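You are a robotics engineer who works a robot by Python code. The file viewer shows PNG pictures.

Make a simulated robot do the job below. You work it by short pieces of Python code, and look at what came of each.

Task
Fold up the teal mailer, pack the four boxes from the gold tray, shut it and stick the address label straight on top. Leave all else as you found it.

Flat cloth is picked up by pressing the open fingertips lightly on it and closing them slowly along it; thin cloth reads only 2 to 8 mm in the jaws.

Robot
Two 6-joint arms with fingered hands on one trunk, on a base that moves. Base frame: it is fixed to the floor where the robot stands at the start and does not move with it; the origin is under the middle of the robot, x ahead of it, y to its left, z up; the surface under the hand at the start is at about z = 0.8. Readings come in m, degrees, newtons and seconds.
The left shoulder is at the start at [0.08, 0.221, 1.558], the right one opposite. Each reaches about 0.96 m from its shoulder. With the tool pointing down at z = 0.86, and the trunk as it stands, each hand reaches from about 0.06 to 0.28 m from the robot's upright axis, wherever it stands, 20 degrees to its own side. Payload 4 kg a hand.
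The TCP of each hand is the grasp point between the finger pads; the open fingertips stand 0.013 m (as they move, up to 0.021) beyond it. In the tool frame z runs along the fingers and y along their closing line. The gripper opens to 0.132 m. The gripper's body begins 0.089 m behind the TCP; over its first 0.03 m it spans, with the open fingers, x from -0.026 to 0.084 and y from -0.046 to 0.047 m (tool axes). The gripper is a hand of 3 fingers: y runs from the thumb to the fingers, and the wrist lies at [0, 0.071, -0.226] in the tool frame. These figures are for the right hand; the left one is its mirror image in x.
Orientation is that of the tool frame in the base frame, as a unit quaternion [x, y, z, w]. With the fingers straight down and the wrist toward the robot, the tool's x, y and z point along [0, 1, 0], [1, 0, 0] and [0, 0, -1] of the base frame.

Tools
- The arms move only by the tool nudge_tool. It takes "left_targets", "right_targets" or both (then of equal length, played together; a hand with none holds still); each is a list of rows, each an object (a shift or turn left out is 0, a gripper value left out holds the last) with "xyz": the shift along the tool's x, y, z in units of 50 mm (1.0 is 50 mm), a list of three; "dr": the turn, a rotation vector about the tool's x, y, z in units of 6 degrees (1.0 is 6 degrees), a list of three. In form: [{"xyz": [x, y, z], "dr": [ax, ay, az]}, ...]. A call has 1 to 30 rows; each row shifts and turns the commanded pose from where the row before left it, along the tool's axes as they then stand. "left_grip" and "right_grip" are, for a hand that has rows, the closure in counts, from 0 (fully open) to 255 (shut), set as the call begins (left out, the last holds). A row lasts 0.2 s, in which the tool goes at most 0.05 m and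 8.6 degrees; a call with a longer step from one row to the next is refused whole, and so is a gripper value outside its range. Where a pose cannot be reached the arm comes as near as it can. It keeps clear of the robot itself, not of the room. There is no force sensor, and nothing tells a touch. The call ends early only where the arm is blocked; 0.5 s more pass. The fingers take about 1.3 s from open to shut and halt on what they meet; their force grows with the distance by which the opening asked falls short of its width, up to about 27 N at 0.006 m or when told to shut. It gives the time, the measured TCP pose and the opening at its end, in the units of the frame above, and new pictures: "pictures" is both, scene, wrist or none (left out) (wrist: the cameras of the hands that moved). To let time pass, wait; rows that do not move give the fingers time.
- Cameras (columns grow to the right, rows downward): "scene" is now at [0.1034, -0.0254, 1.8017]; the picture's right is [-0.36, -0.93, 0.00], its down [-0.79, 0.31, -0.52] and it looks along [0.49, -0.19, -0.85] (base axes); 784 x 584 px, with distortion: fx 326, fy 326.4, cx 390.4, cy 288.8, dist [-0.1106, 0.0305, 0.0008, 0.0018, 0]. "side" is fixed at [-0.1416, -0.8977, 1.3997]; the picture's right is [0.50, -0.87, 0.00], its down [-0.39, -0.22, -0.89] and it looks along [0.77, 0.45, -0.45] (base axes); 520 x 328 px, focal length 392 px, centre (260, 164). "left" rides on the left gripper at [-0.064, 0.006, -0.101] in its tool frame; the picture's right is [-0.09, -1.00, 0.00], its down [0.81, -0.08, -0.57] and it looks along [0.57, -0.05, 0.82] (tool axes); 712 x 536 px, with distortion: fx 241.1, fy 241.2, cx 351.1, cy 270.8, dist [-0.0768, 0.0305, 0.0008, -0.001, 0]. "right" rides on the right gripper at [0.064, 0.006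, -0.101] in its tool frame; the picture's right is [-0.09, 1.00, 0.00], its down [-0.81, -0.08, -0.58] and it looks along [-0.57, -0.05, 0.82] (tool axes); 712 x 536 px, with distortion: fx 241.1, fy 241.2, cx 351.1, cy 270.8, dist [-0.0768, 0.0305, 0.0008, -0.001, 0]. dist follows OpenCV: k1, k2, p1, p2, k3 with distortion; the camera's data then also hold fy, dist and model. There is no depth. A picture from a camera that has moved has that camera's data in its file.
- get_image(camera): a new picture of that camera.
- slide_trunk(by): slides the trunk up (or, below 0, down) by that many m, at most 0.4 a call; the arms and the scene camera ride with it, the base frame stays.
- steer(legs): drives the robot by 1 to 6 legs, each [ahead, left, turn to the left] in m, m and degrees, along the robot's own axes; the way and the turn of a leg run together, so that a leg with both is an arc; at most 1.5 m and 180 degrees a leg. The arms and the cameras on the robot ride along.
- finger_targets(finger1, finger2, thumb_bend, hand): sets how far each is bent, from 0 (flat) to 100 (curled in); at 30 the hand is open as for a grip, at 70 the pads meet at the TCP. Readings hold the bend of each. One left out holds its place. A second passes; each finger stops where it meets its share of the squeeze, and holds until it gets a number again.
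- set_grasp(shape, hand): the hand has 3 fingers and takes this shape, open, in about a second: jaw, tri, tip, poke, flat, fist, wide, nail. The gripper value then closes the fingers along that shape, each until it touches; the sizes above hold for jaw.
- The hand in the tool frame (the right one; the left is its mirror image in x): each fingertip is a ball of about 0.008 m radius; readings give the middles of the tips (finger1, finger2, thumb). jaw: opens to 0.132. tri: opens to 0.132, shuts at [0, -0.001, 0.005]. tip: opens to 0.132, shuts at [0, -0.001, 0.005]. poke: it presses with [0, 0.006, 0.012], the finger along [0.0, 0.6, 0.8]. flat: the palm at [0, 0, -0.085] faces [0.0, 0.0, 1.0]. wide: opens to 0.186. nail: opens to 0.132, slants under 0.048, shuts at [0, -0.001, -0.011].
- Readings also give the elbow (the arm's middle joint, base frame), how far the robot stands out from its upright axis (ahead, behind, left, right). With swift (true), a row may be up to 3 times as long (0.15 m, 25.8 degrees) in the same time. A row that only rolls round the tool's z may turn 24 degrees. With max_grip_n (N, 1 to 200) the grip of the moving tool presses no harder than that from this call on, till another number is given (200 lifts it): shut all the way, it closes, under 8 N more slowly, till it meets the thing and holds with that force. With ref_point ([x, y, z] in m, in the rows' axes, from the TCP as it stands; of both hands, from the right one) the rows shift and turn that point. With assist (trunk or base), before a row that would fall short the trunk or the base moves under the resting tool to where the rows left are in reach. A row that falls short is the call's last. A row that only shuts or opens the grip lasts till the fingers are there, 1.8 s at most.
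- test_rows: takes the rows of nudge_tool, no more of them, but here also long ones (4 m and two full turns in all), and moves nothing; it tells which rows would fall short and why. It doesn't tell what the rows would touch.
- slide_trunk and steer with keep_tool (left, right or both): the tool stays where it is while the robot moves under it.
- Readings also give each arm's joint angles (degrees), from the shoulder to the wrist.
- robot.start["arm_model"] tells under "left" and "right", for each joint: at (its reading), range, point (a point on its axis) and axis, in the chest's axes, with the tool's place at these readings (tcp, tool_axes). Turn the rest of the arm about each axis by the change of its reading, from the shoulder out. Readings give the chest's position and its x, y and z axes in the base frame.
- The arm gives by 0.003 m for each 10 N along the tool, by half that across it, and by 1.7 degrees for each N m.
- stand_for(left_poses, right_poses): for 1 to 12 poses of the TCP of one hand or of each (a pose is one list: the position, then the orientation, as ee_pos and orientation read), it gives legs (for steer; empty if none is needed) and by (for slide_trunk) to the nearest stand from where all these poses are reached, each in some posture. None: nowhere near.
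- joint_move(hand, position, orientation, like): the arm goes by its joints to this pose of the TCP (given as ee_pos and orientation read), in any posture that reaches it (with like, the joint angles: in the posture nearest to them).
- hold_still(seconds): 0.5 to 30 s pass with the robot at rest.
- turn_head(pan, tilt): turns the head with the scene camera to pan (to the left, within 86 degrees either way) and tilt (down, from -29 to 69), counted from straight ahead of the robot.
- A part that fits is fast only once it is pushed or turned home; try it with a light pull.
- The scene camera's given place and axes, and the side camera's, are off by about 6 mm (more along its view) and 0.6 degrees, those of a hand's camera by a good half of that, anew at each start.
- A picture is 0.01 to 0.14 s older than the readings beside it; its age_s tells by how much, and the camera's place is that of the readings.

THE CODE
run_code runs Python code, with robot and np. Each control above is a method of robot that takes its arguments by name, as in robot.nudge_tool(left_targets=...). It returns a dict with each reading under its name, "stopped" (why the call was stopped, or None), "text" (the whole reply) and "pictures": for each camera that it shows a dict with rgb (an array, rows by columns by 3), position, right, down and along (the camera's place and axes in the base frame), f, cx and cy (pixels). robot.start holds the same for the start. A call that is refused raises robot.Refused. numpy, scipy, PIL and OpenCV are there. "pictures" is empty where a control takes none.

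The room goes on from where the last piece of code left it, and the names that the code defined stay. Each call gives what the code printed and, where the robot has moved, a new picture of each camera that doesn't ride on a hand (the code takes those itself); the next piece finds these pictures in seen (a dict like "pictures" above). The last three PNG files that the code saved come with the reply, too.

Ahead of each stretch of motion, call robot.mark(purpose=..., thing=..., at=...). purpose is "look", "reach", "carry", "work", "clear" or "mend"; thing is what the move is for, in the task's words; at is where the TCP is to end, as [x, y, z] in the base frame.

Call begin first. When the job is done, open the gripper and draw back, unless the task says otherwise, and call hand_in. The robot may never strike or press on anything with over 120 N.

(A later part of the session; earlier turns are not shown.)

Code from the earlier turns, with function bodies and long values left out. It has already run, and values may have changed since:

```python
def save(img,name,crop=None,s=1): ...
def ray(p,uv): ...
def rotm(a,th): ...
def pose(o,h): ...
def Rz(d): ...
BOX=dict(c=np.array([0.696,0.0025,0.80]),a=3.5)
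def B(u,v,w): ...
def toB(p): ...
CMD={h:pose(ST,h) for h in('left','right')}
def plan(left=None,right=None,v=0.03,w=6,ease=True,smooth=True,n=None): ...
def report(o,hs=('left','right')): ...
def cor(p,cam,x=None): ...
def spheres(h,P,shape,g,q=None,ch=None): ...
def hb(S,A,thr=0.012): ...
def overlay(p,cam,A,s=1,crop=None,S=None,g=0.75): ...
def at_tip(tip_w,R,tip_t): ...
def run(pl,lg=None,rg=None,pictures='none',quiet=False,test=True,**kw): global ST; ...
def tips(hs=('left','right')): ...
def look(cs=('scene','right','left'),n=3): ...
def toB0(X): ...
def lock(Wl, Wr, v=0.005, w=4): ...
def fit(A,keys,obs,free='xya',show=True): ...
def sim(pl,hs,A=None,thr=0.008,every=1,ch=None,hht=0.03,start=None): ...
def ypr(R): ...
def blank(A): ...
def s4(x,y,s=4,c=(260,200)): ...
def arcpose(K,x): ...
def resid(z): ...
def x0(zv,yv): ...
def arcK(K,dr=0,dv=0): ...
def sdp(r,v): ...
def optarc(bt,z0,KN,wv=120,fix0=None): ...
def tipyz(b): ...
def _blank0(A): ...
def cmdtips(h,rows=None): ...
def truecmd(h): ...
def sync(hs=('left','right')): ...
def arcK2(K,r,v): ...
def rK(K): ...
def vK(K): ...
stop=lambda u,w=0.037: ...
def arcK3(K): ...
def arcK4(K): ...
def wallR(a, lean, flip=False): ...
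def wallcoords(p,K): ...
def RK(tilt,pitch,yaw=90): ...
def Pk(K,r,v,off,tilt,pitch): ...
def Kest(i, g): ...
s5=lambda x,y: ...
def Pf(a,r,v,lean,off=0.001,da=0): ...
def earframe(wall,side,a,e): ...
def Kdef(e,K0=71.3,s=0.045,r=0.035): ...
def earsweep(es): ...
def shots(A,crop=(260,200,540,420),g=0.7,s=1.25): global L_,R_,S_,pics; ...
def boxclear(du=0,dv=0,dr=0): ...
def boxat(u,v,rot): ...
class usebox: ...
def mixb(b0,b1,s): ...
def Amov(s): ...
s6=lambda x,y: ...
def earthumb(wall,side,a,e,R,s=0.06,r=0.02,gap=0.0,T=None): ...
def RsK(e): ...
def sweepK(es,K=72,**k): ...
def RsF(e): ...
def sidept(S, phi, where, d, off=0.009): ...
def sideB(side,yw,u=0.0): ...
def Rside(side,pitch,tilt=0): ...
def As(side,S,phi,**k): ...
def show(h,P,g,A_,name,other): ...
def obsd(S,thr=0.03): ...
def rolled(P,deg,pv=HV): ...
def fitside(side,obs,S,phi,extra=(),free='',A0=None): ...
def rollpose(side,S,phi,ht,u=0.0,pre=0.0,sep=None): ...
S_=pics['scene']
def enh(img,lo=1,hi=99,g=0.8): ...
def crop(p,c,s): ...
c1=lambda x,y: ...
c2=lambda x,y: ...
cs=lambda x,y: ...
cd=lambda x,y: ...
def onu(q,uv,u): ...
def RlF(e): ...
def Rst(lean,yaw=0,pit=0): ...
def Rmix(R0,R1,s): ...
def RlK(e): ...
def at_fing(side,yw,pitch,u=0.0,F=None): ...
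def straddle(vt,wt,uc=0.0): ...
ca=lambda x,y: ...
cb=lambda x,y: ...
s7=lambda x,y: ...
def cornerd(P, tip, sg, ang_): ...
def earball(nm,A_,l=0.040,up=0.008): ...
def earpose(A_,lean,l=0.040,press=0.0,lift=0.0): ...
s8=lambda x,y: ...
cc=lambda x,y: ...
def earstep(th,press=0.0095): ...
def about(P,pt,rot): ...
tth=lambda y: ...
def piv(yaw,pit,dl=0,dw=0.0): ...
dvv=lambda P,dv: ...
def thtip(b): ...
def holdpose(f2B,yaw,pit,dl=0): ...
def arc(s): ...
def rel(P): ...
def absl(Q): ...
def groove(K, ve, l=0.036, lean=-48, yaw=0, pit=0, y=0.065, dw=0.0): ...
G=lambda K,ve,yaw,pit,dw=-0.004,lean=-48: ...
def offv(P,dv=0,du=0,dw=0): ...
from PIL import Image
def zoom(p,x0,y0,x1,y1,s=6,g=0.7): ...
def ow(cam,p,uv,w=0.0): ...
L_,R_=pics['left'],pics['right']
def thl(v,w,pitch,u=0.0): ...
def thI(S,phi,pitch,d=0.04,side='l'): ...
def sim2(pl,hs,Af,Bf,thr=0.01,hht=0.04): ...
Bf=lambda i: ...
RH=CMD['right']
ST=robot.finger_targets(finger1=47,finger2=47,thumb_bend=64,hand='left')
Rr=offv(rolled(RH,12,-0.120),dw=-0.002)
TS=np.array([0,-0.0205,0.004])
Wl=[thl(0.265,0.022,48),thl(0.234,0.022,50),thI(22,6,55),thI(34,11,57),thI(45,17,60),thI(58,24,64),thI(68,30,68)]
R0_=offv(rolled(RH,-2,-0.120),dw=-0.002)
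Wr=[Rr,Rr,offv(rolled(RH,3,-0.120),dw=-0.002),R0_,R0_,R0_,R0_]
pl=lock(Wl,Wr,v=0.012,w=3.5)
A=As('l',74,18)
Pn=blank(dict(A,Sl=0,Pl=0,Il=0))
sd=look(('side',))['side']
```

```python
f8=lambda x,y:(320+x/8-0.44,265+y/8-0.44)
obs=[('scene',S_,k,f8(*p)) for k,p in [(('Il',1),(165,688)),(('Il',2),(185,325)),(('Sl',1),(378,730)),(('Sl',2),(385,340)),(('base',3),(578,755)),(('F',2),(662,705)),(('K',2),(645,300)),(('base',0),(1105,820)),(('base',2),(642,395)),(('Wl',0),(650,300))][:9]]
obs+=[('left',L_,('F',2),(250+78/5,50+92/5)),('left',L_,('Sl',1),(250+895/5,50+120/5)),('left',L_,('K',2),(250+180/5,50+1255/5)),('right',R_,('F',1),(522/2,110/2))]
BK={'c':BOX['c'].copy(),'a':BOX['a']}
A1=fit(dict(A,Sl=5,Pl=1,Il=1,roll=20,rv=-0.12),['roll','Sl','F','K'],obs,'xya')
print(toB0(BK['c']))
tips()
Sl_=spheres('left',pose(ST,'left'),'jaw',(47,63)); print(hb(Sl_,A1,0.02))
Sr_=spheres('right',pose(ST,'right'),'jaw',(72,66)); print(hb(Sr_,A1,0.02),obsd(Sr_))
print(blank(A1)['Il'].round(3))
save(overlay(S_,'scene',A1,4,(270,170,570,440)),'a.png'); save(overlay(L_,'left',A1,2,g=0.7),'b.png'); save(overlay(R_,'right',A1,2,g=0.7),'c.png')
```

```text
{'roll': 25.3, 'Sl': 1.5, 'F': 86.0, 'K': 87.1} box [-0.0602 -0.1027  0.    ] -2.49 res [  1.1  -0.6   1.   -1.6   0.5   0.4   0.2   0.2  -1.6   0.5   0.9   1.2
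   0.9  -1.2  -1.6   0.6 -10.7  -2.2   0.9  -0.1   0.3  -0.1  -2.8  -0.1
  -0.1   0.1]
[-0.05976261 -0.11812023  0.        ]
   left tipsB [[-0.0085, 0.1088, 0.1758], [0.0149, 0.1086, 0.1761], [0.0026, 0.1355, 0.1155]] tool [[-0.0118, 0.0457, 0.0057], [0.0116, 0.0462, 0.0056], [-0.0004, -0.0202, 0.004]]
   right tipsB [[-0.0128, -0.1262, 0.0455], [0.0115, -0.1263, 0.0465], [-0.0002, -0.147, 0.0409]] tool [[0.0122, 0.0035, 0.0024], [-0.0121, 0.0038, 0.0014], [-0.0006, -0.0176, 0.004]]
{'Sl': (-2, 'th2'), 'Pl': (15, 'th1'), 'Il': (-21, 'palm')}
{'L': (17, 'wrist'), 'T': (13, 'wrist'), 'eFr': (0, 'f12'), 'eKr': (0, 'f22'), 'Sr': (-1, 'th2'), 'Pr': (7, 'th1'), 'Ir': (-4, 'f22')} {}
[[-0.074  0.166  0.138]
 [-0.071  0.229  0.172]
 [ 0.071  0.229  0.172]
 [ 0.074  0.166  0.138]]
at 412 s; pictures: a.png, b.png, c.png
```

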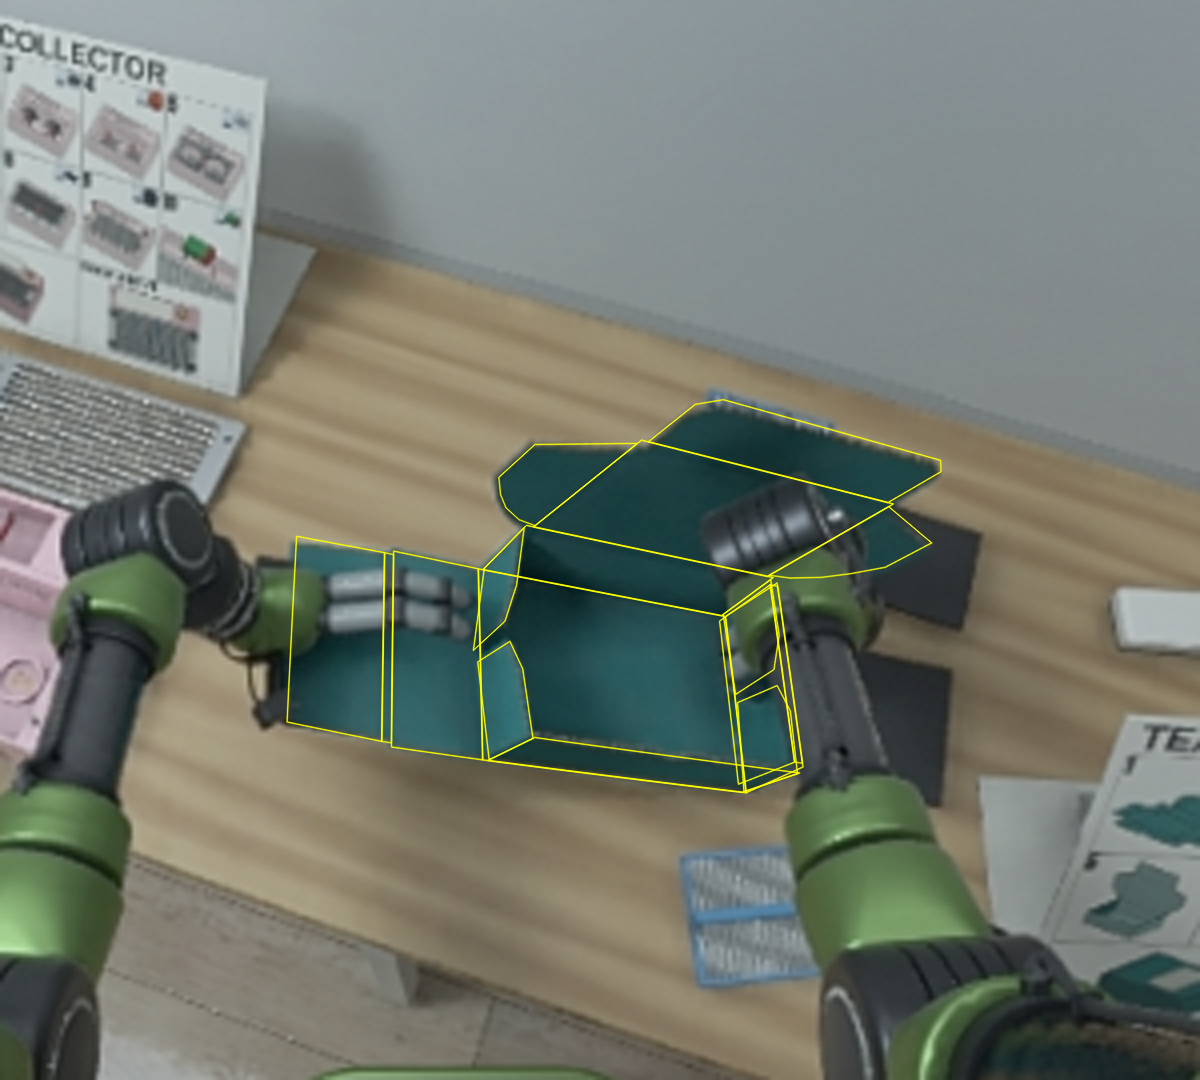

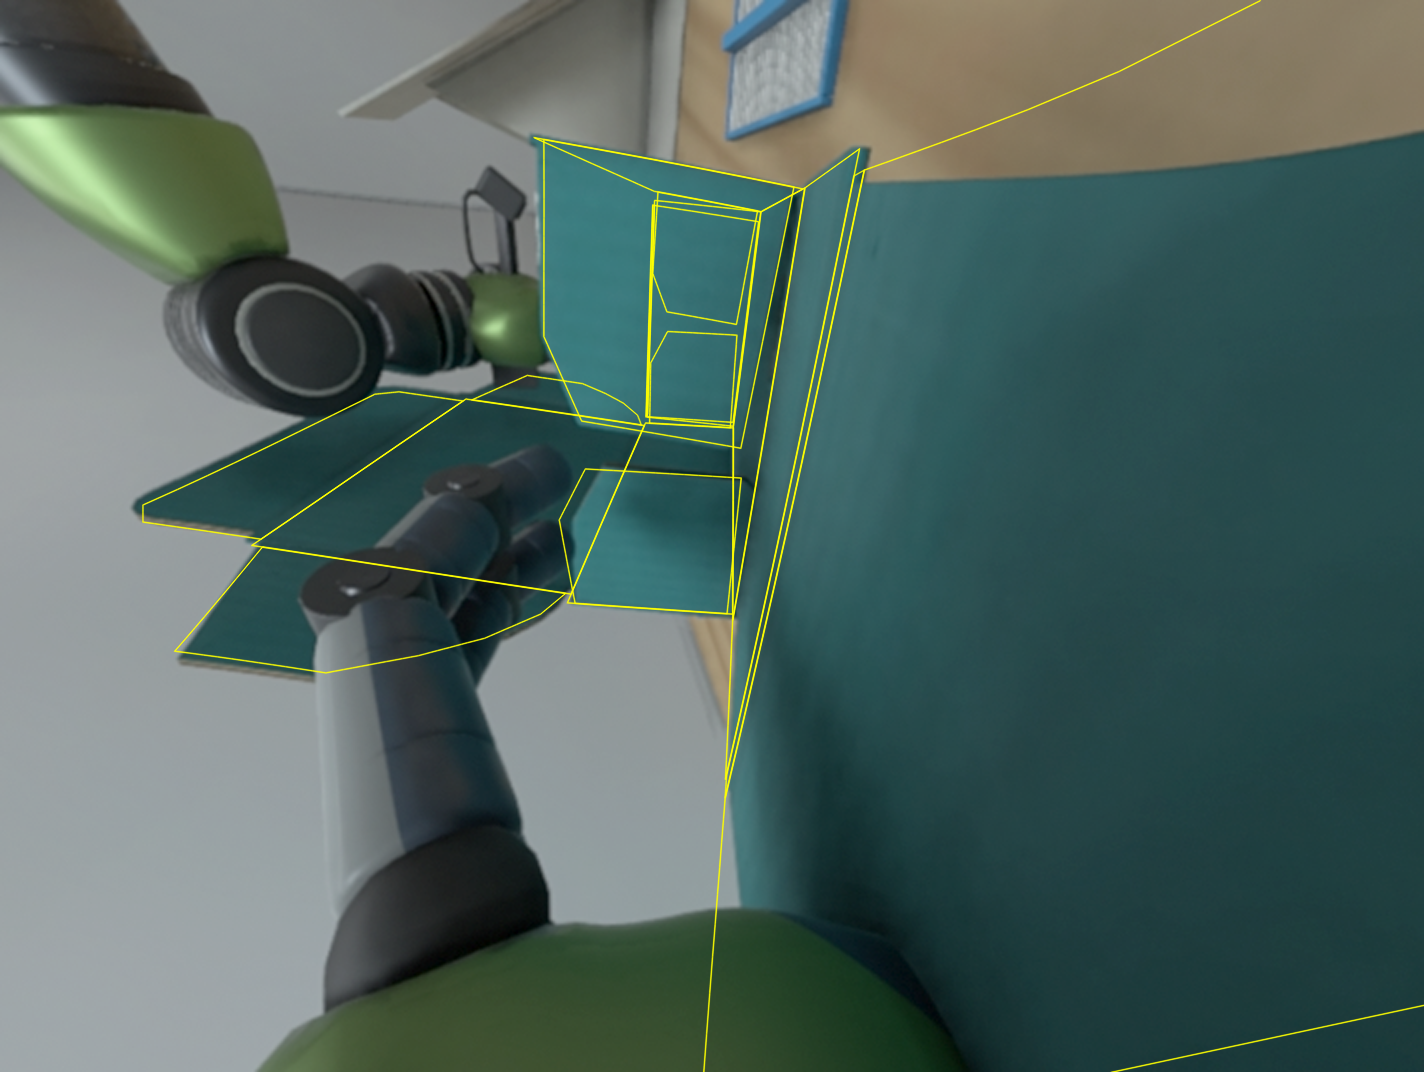

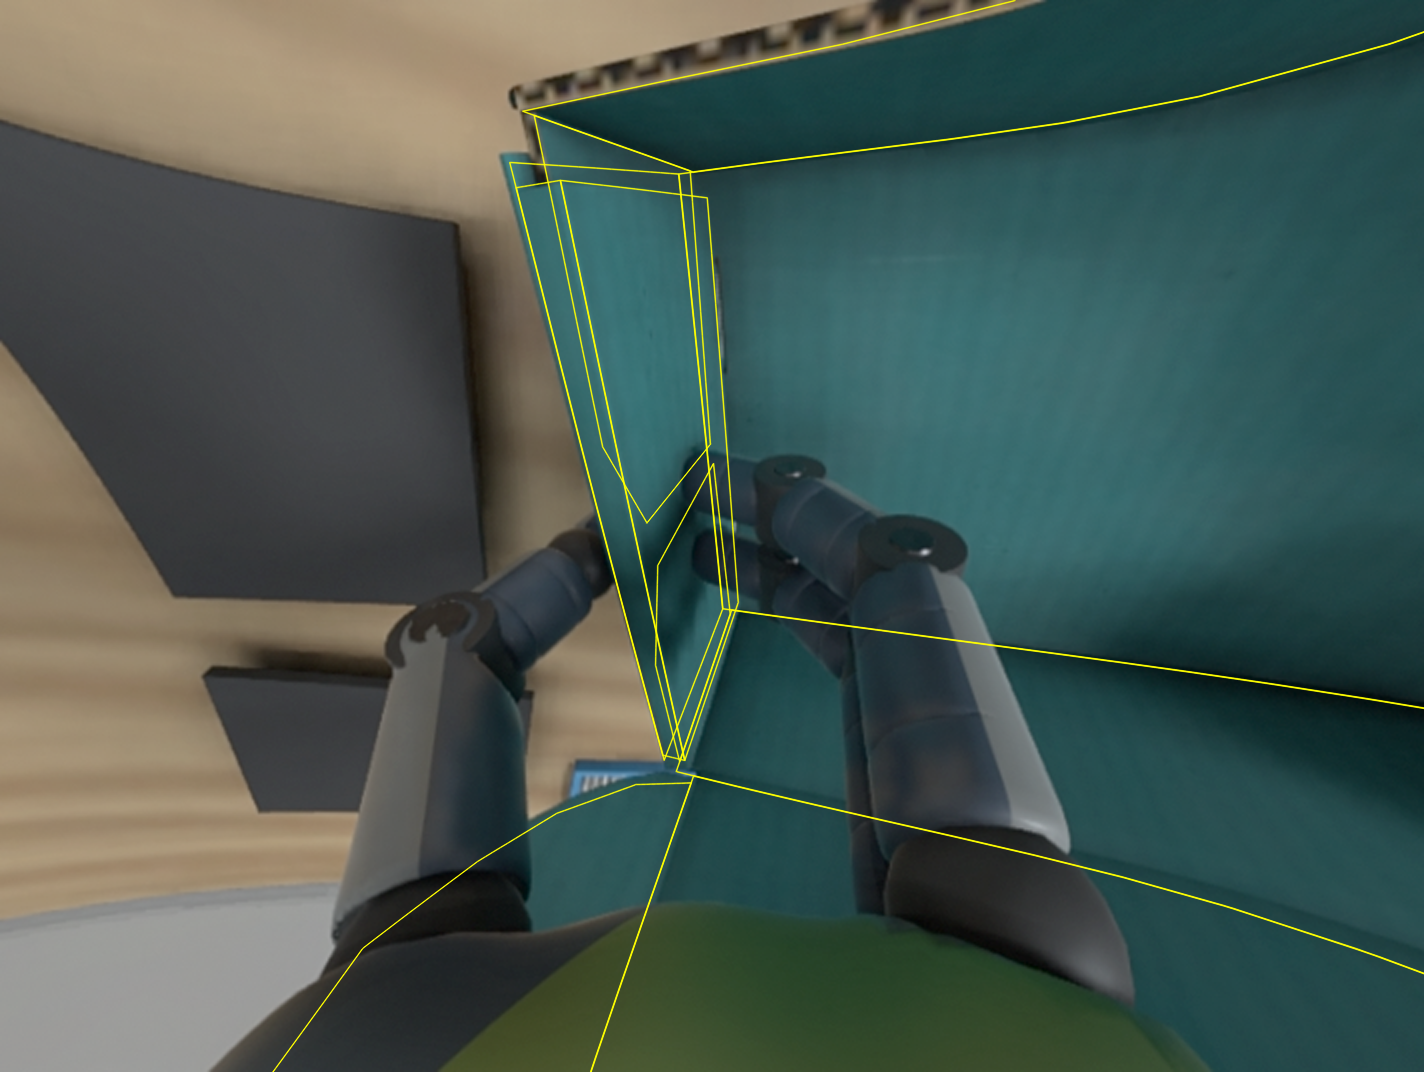

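```python
f5=lambda x,y:(250+x/5-0.4,50+y/5-0.4)
obs2=[('left',L_,('eKl',2),f5(258,915)),('left',L_,('eKl',3),f5(182,1050)),('left',L_,('eKl',1,2),f5(500,937)),('scene',S_,('eKl',2),f8(605,490)),
      ('left',L_,('eFl',2),f5(197,808)),('left',L_,('eFl',3),f5(105,590)),('scene',S_,('eFl',2),f8(612,520))]
A2=fit(A1,['eKl','eFl'],obs2,'')
q=cor(L_,'left')
# ear's foot corner: where the ray meets the ear's plane
E=blank(A2)['eKl']; n=np.cross(E[1]-E[0],E[4]-E[0]); n/=np.linalg.norm(n)
Rr_=rotm((1,0,0),np.radians(A2['roll'])); p1=np.array([0,-0.12,0])
for uv in [f5(640,975),f5(612,943),f5(590,1288),f5(258,915)]:
    t,v=ray(q,[uv]); tb=toB(t); vb=toB(t+v[0])-tb; X=tb+vb*((E[0]-tb)@n)/(vb@n); print(((X-p1)@Rr_+p1).round(4))
```

```text
{'eKl': 81.1, 'eFl': 79.8} box [-0.0602 -0.1027  0.    ] -2.49 res [-8.6  0.2 -6.5 -0.9 -0.9  1.  -0.9  0.1 -0.2 -0.3  0.3 -0.   0.3]
[0.0099 0.1241 0.0003]
[0.0051 0.1248 0.0049]
[ 0.0777  0.1134 -0.0016]
[0.0064 0.125  0.0527]
at 412 s; pictures: none, as the robot has not moved
```

```python
BOX.update(BK)
way=[thI(56,23,64),thI(45,17,60),thI(34,11,57),thI(22,6,55),thl(0.238,0.018,52)]
pl=plan(left=way,v=0.016,w=4)
sim(pl,{'left':('jaw',0,(47,64)),'right':('jaw',0,(70,66))},None,every=2)
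robot.mark(purpose='mend',thing='teal mailer, set flat again',at=way[-1][0].round(3).tolist())
run(pl); tips()
A=dict(As('l',8,3),K=89,L=5,F=85,eKl=80,eFl=80)
shots(A,(270,170,570,440))
```

```text
left rows 10 min margin 39 max err 0.0002 max joint step 3 end q [  3.  10.   0.  54.  13. -65. -98.]
left box [-0.0005  0.2296  0.0357] err mm [-0.5  1.1 -1. ] deg 0.5 w 0.047 bend [47.0, 47.0, 66.0]
   left tipsB [[-0.012, 0.197, 0.0683], [0.0114, 0.1967, 0.0685], [-0.001, 0.2364, 0.0216]] tool [[-0.0118, 0.0457, 0.0057], [0.0116, 0.0462, 0.0056], [-0.0004, -0.0153, 0.0033]]
   right tipsB [[-0.0108, -0.1046, 0.0429], [0.0135, -0.1046, 0.0441], [0.0006, -0.126, 0.0409]] tool [[0.0115, 0.0071, 0.0045], [-0.0128, 0.0074, 0.0033], [0.0, -0.0143, 0.0035]]
at 415 s; pictures: scene, side, a.png, b.png, c.png
```

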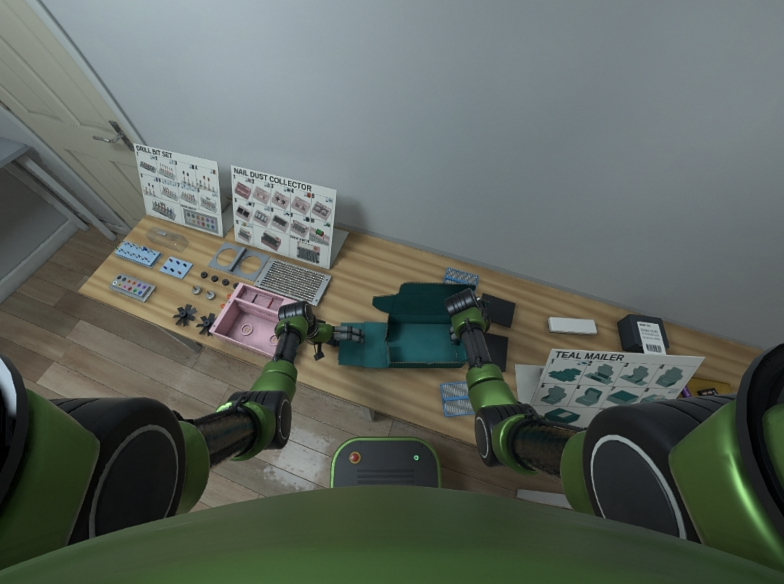

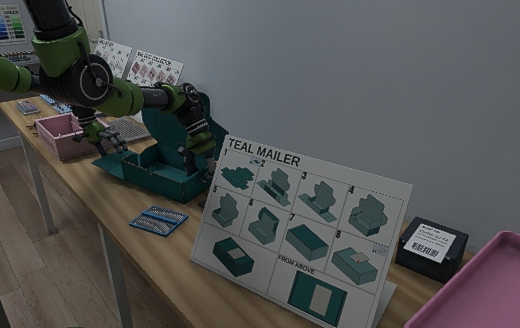

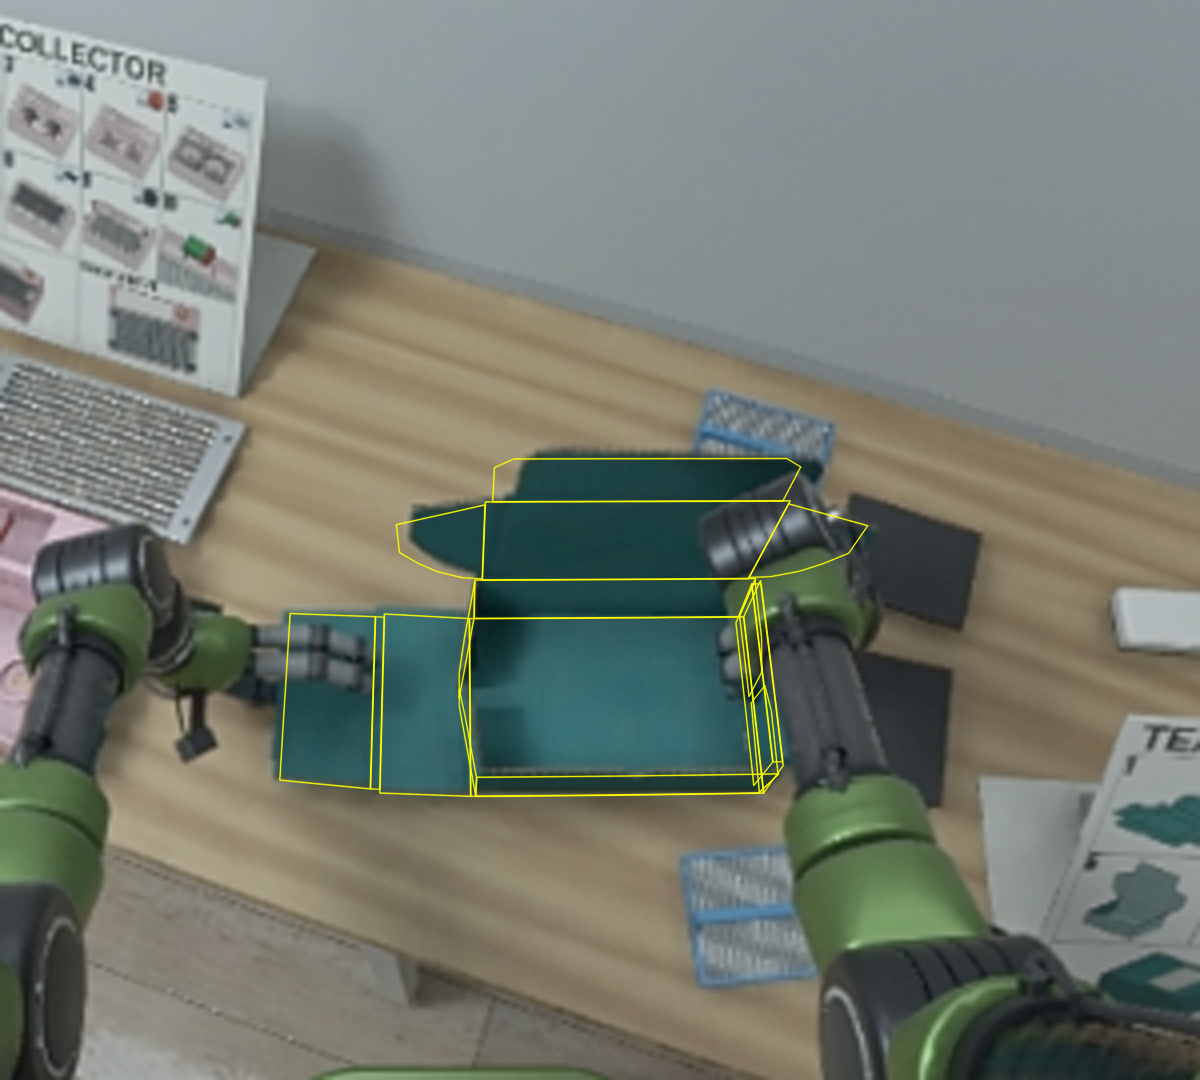

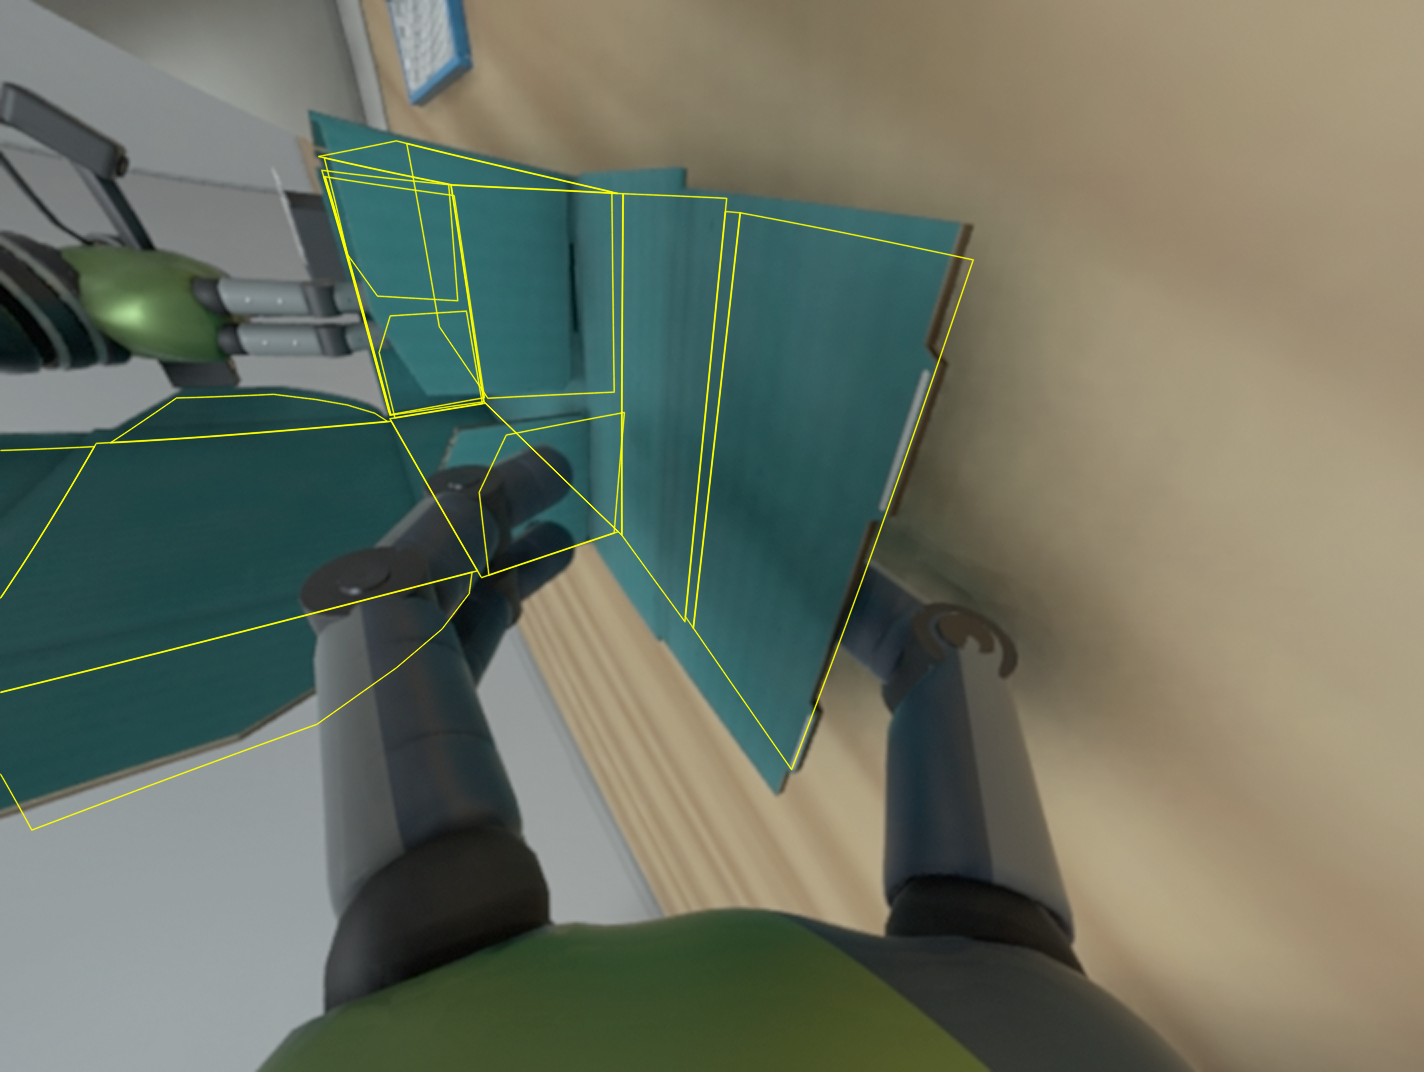

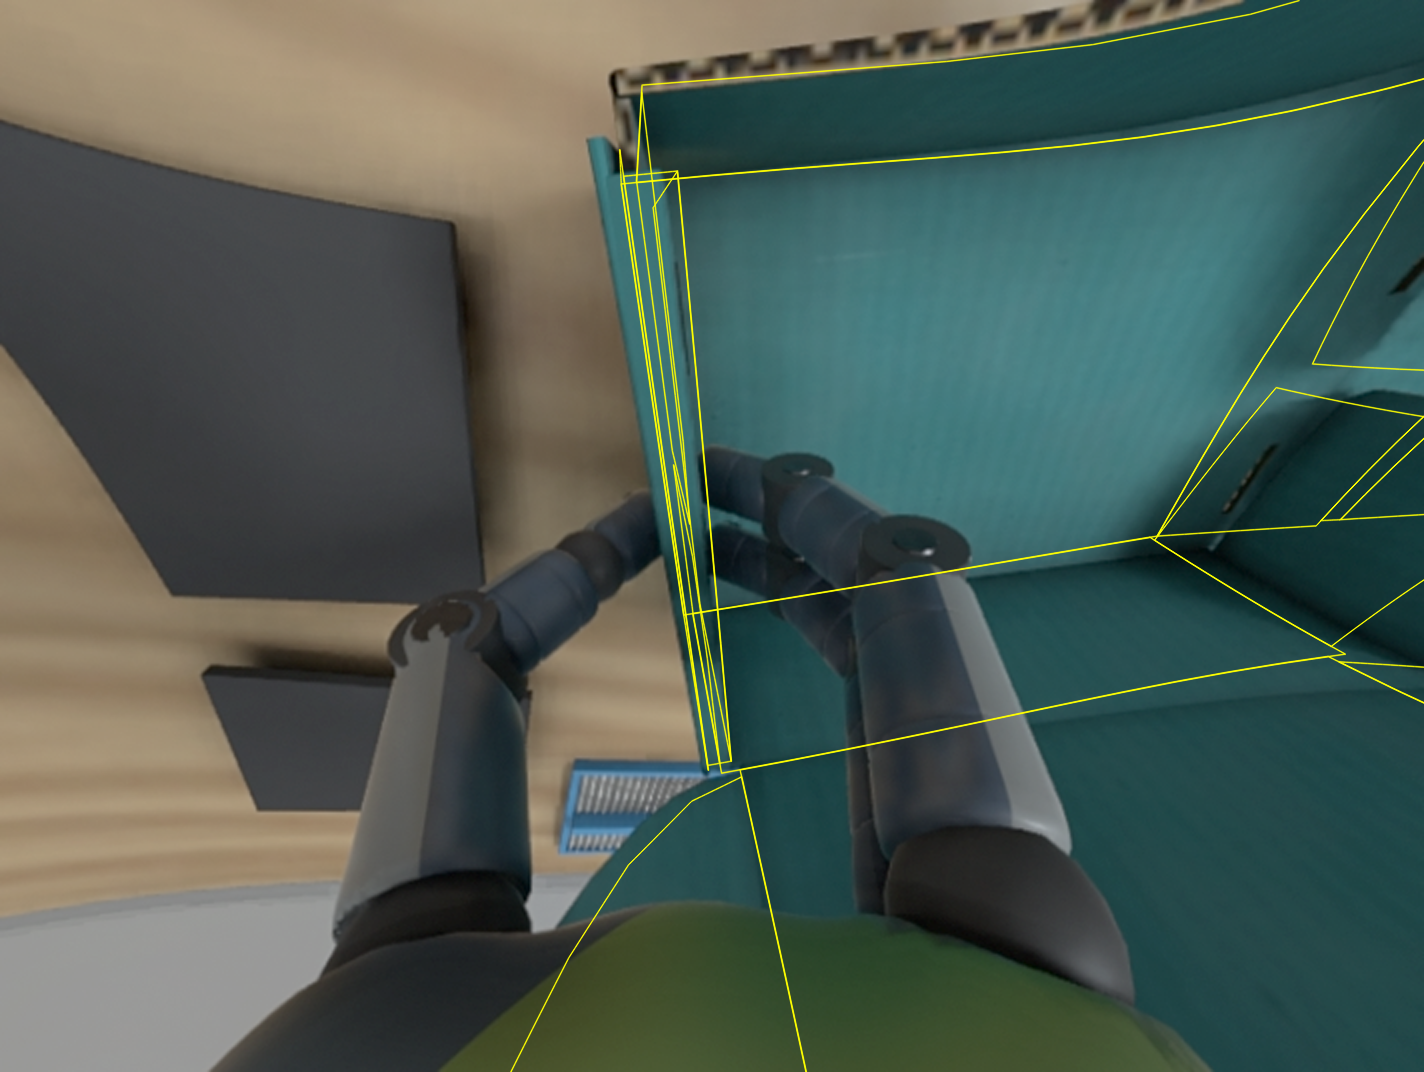

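```python
BOX['c']=B(0,0.004,0)
TC=np.array([0,-0.009,0.004])
Rf=Rside('r',25)
Pf_=lambda w:at_tip(B(0.02,-0.008,w),Rf,TC)
c0=dict(CMD)
up=[offv(CMD['right'],dw=0.004,dv=-0.002),offv(CMD['right'],dw=0.03,dv=-0.003),(B(0.004,-0.112,0.103),Rside('r',14))]
pl1={'right':[CMD['right']]+plan(right=up,v=0.02)['right']}
CMD['right']=up[-1]
pl2=plan(right=[(B(0.012,-0.06,0.108),Rside('r',20)),Pf_(0.06),Pf_(0.025)],v=0.025); pl2['right']+=[Pf_(w) for w in(0.018,0.012,0.007,0.003)]
CMD.update(c0)
At=dict(A,roll=4,rv=-0.12,Sl=0)
sim(pl1,{'left':('jaw',0,(47,64)),'right':('jaw',230,180)},At,thr=0.004)
print('--'); ST0=ST
sim({'right':pl1['right']+pl2['right']},{'left':('jaw',0,(47,64)),'right':('jaw',255,255)},A,thr=0.012)
```

```text
right rows 5 min margin 30 max err 0.0000 max joint step 4 end q [ -1.   3.   0.  81. -26. -85. -88.]
--
right rows 17 min margin 28 max err 0.0002 max joint step 5 end q [-10.  14.   0.  51. -16. -68. -74.]
0  R{T: (5, wrist), eFr: (-1, f12), eKr: (-1, f22), Sr: (-2, th2), Pr: (8, f11), Ir: (-5, f22)}
1  R{T: (4, wrist), eFr: (-4, f12), eKr: (-4, f22), Sr: (0, f22), Pr: (2, f22), Ir: (-7, f22)}
2  R{T: (7, wrist), eFr: (1, f12), eKr: (2, f22), Sr: (0, f22), Pr: (-7, f22), Ir: (-8, f22)}
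3  R{Sr: (7, th2), Pr: (7, th2), Ir: (8, f12)}
8  R{T: (9, wrist)}
9  R{T: (-4, wrist)}
10  R{L: (12, neck), T: (-13, wrist)}
11  R{L: (12, neck), T: (-15, wrist)}
12  R{L: (7, wrist), T: (-13, wrist)}
13  R{base: (10, th2), L: (3, wrist), T: (-13, wrist)}
14  R{base: (4, th2), L: (-1, wrist), T: (-12, wrist)}
15  R{base: (-1, th2), L: (-3, wrist), T: (-12, wrist), TABLE: (1, th2)}
16  R{base: (-5, th2), L: (-5, wrist), T: (-12, wrist), TABLE: (-3, th2)}
at 415 s; pictures: none, as the robot has not moved
```

```python
robot.mark(purpose='mend',thing='floor of the teal mailer, held down',at=pl2['right'][-1][0].round(3).tolist())
run(pl1,rg=180,quiet=True); run(pl2,rg=255); tips()
A=dict(As('l',10,3),K=87,L=2,F=85,eKl=80,eFl=80)
shots(A,(270,170,570,440))
```

```text
right box [ 0.02   -0.0023  0.0115] err mm [ 0.  -0.8  1. ] deg 0.3 w 0.0 bend [73.0, 73.0, 73.0]
   left tipsB [[-0.0123, 0.193, 0.0678], [0.0111, 0.1928, 0.0681], [-0.001, 0.2323, 0.0206]] tool [[-0.0118, 0.0457, 0.0057], [0.0116, 0.0462, 0.0056], [0.0, -0.0156, 0.0038]]
   right tipsB [[0.0082, 0.0008, 0.0097], [0.0326, 0.0008, 0.0092], [0.0209, -0.0015, 0.0117]] tool [[0.0118, 0.0021, 0.003], [-0.0126, 0.0019, 0.0033], [-0.0009, 0.0009, 0.0001]]
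at 420 s; pictures: scene, side, a.png, b.png, c.png
```

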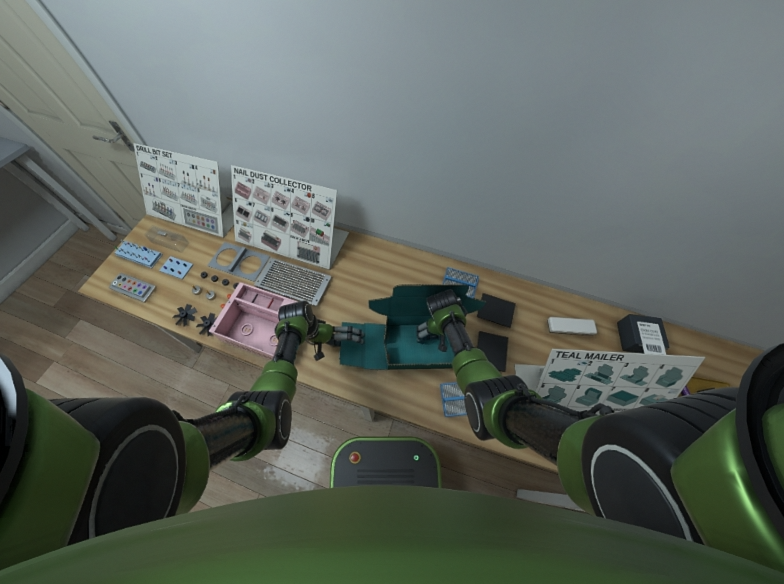

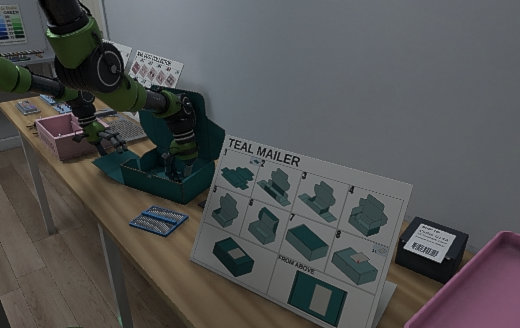

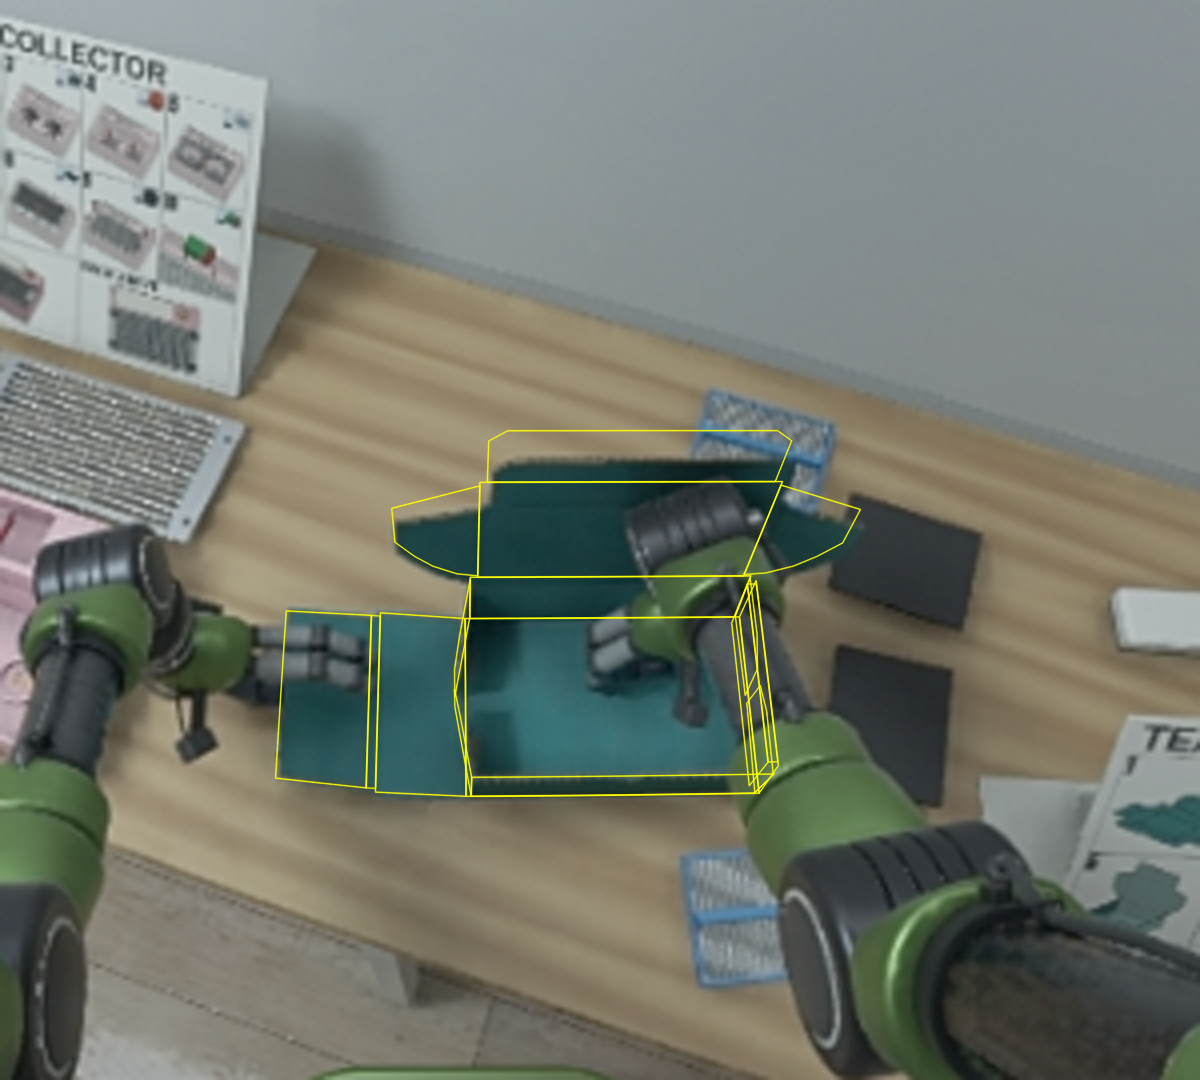

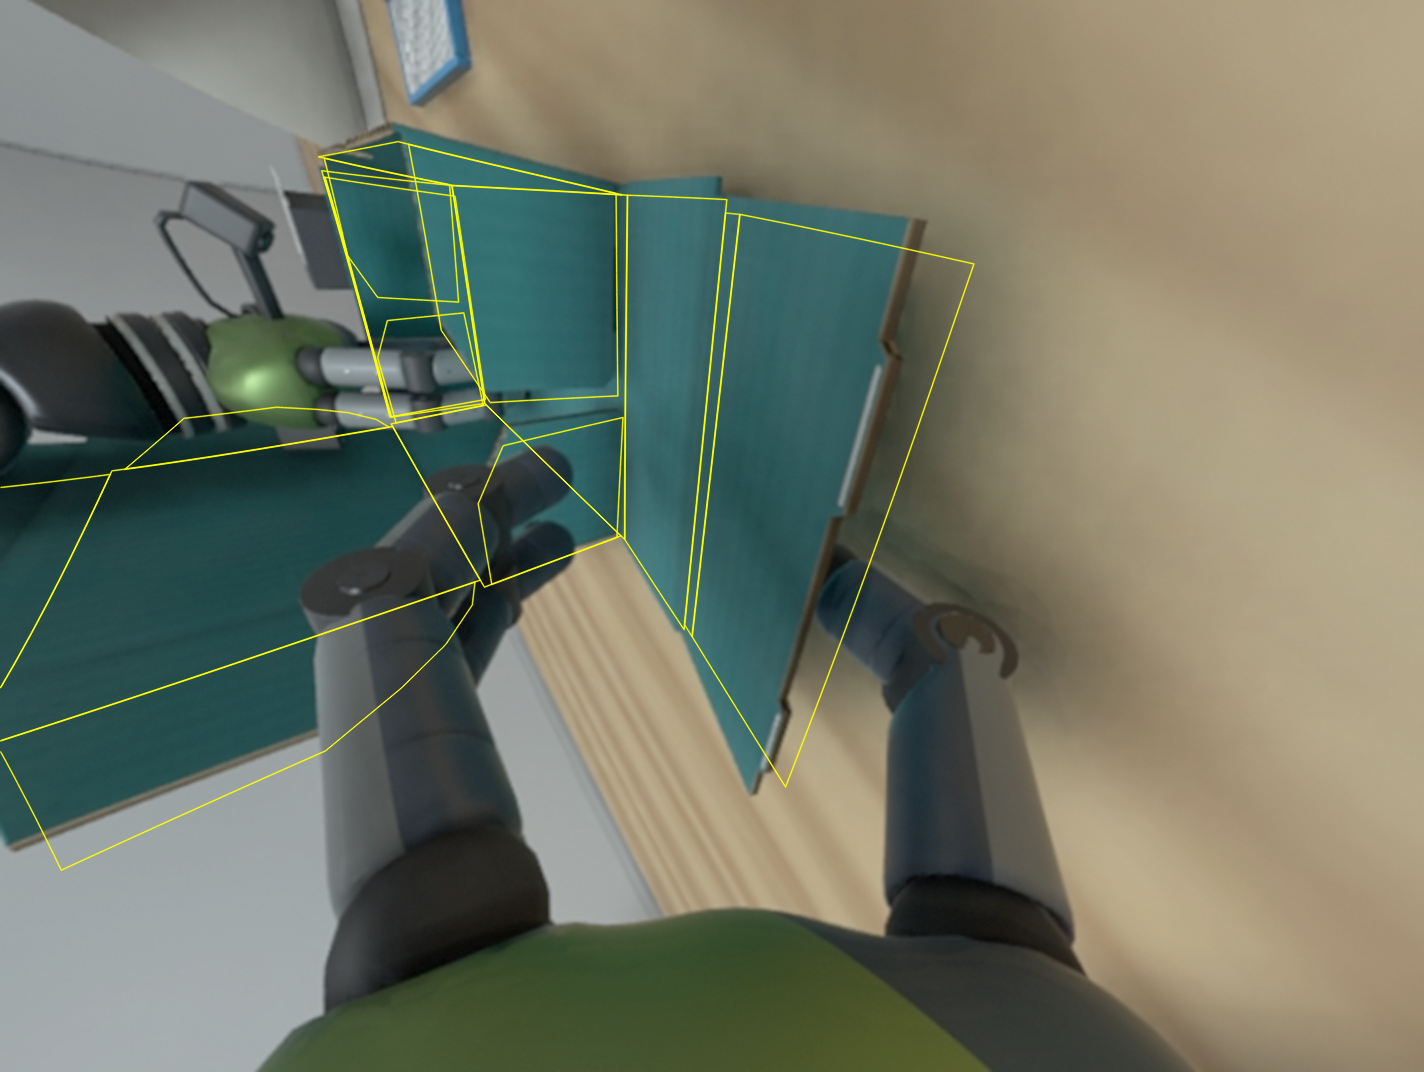

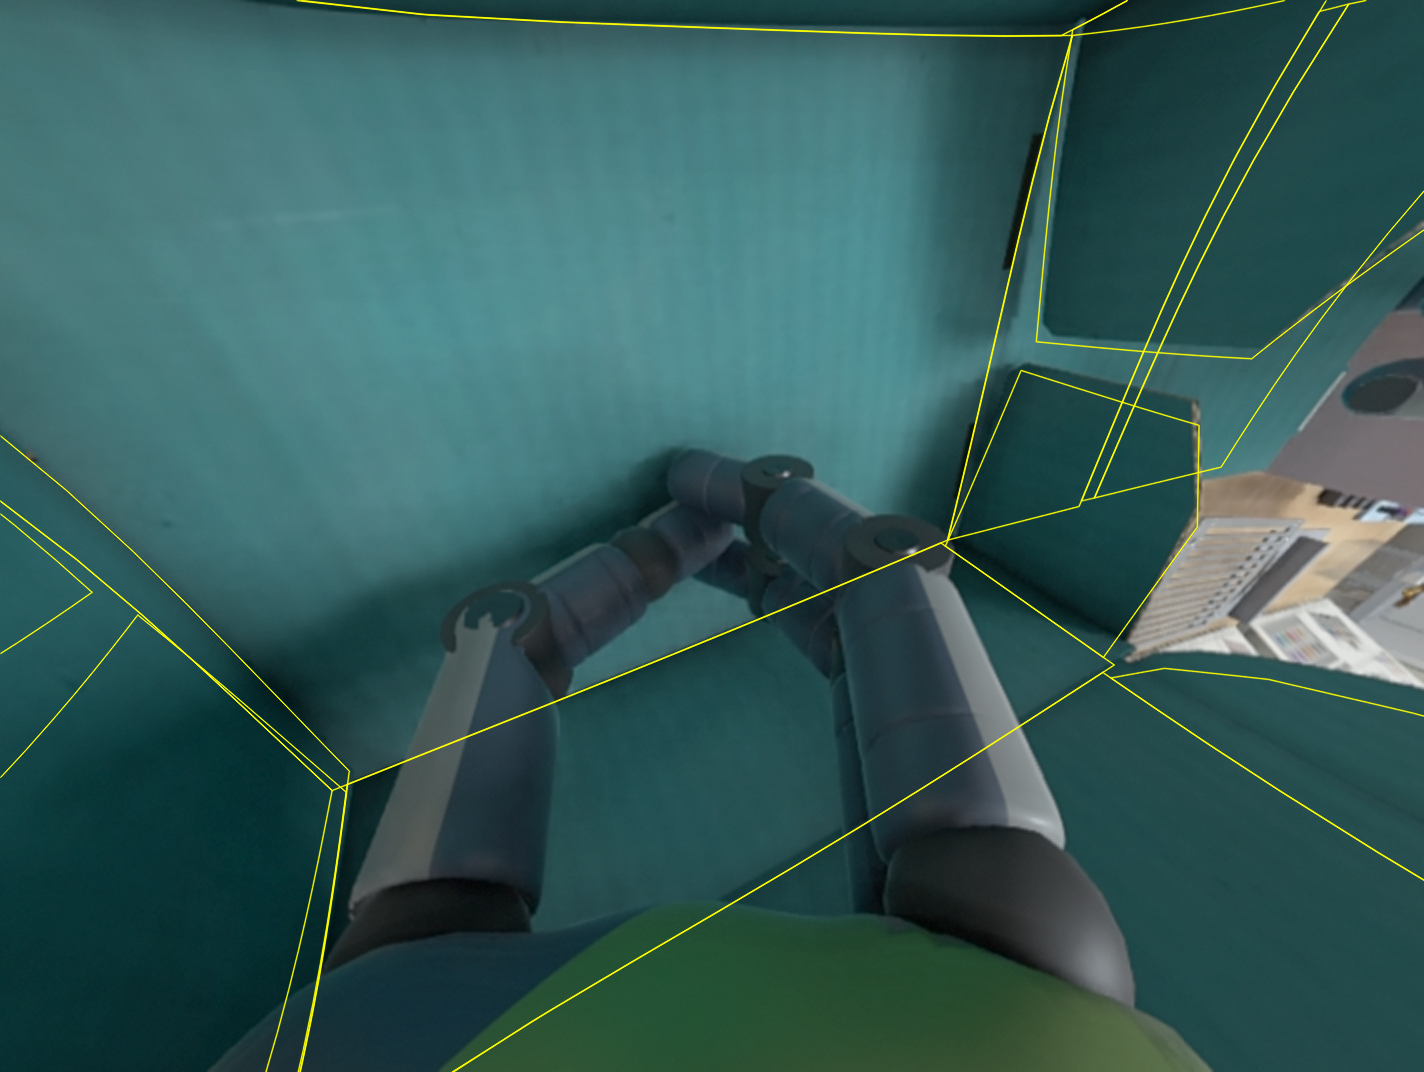

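```python
BOX['c']=B(-0.001,-0.001,0)
TC=np.array([0,0.002,0.003])
Rf=Rside('r',25,-10); print(ypr(Rf))
Rf=Rside('r',25,-10) if (Rf[:,2]@Rz(BOX['a'])[:,0])<0 else Rside('r',25,10); print(ypr(Rf))
P=at_tip(B(0.021,0.002,0.0045),Rf,TC)
pl=plan(right=[P],n=4)
sim(pl,{'left':('jaw',0,(47,64)),'right':('jaw',255,255)},dict(A,K=90,L=6),thr=0.012,every=4)
robot.mark(purpose='work',thing='floor of the teal mailer, held down',at=P[0].round(3).tolist())
run(pl); tips()
A=dict(As('l',12,8),K=87,L=0,F=85,eKl=80,eFl=80)
shots(A,(270,170,570,440))
```

```text
('z', [-0.16, 0.42, -0.89], 'y', [0.07, 0.91, 0.42])
('z', [-0.16, 0.42, -0.89], 'y', [0.07, 0.91, 0.42])
right rows 4 min margin 29 max err 0.0001 max joint step 6 end q [ -9.  25.   0.  31. -14. -69. -77.]
3  R{base: (-7, th2), L: (-43, wrist), T: (-56, wrist), TABLE: (-7, th2)}
right box [ 0.0229 -0.0027  0.0113] err mm [ 1.6 -1.6  4.9] deg 0.8 w 0.0 bend [73.0, 73.0, 74.0]
   left tipsB [[-0.0127, 0.195, 0.0681], [0.0107, 0.1948, 0.0684], [-0.0013, 0.2343, 0.0209]] tool [[-0.0118, 0.0457, 0.0057], [0.0116, 0.0462, 0.0056], [0.0, -0.0156, 0.0038]]
   right tipsB [[0.0109, 0.0005, 0.0114], [0.0345, 0.001, 0.0092], [0.0237, -0.0013, 0.0118]] tool [[0.0118, 0.0021, 0.003], [-0.0118, 0.0032, 0.0017], [-0.0007, 0.0015, 0.0]]
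at 421 s; pictures: scene, side, a.png, b.png, c.png
```

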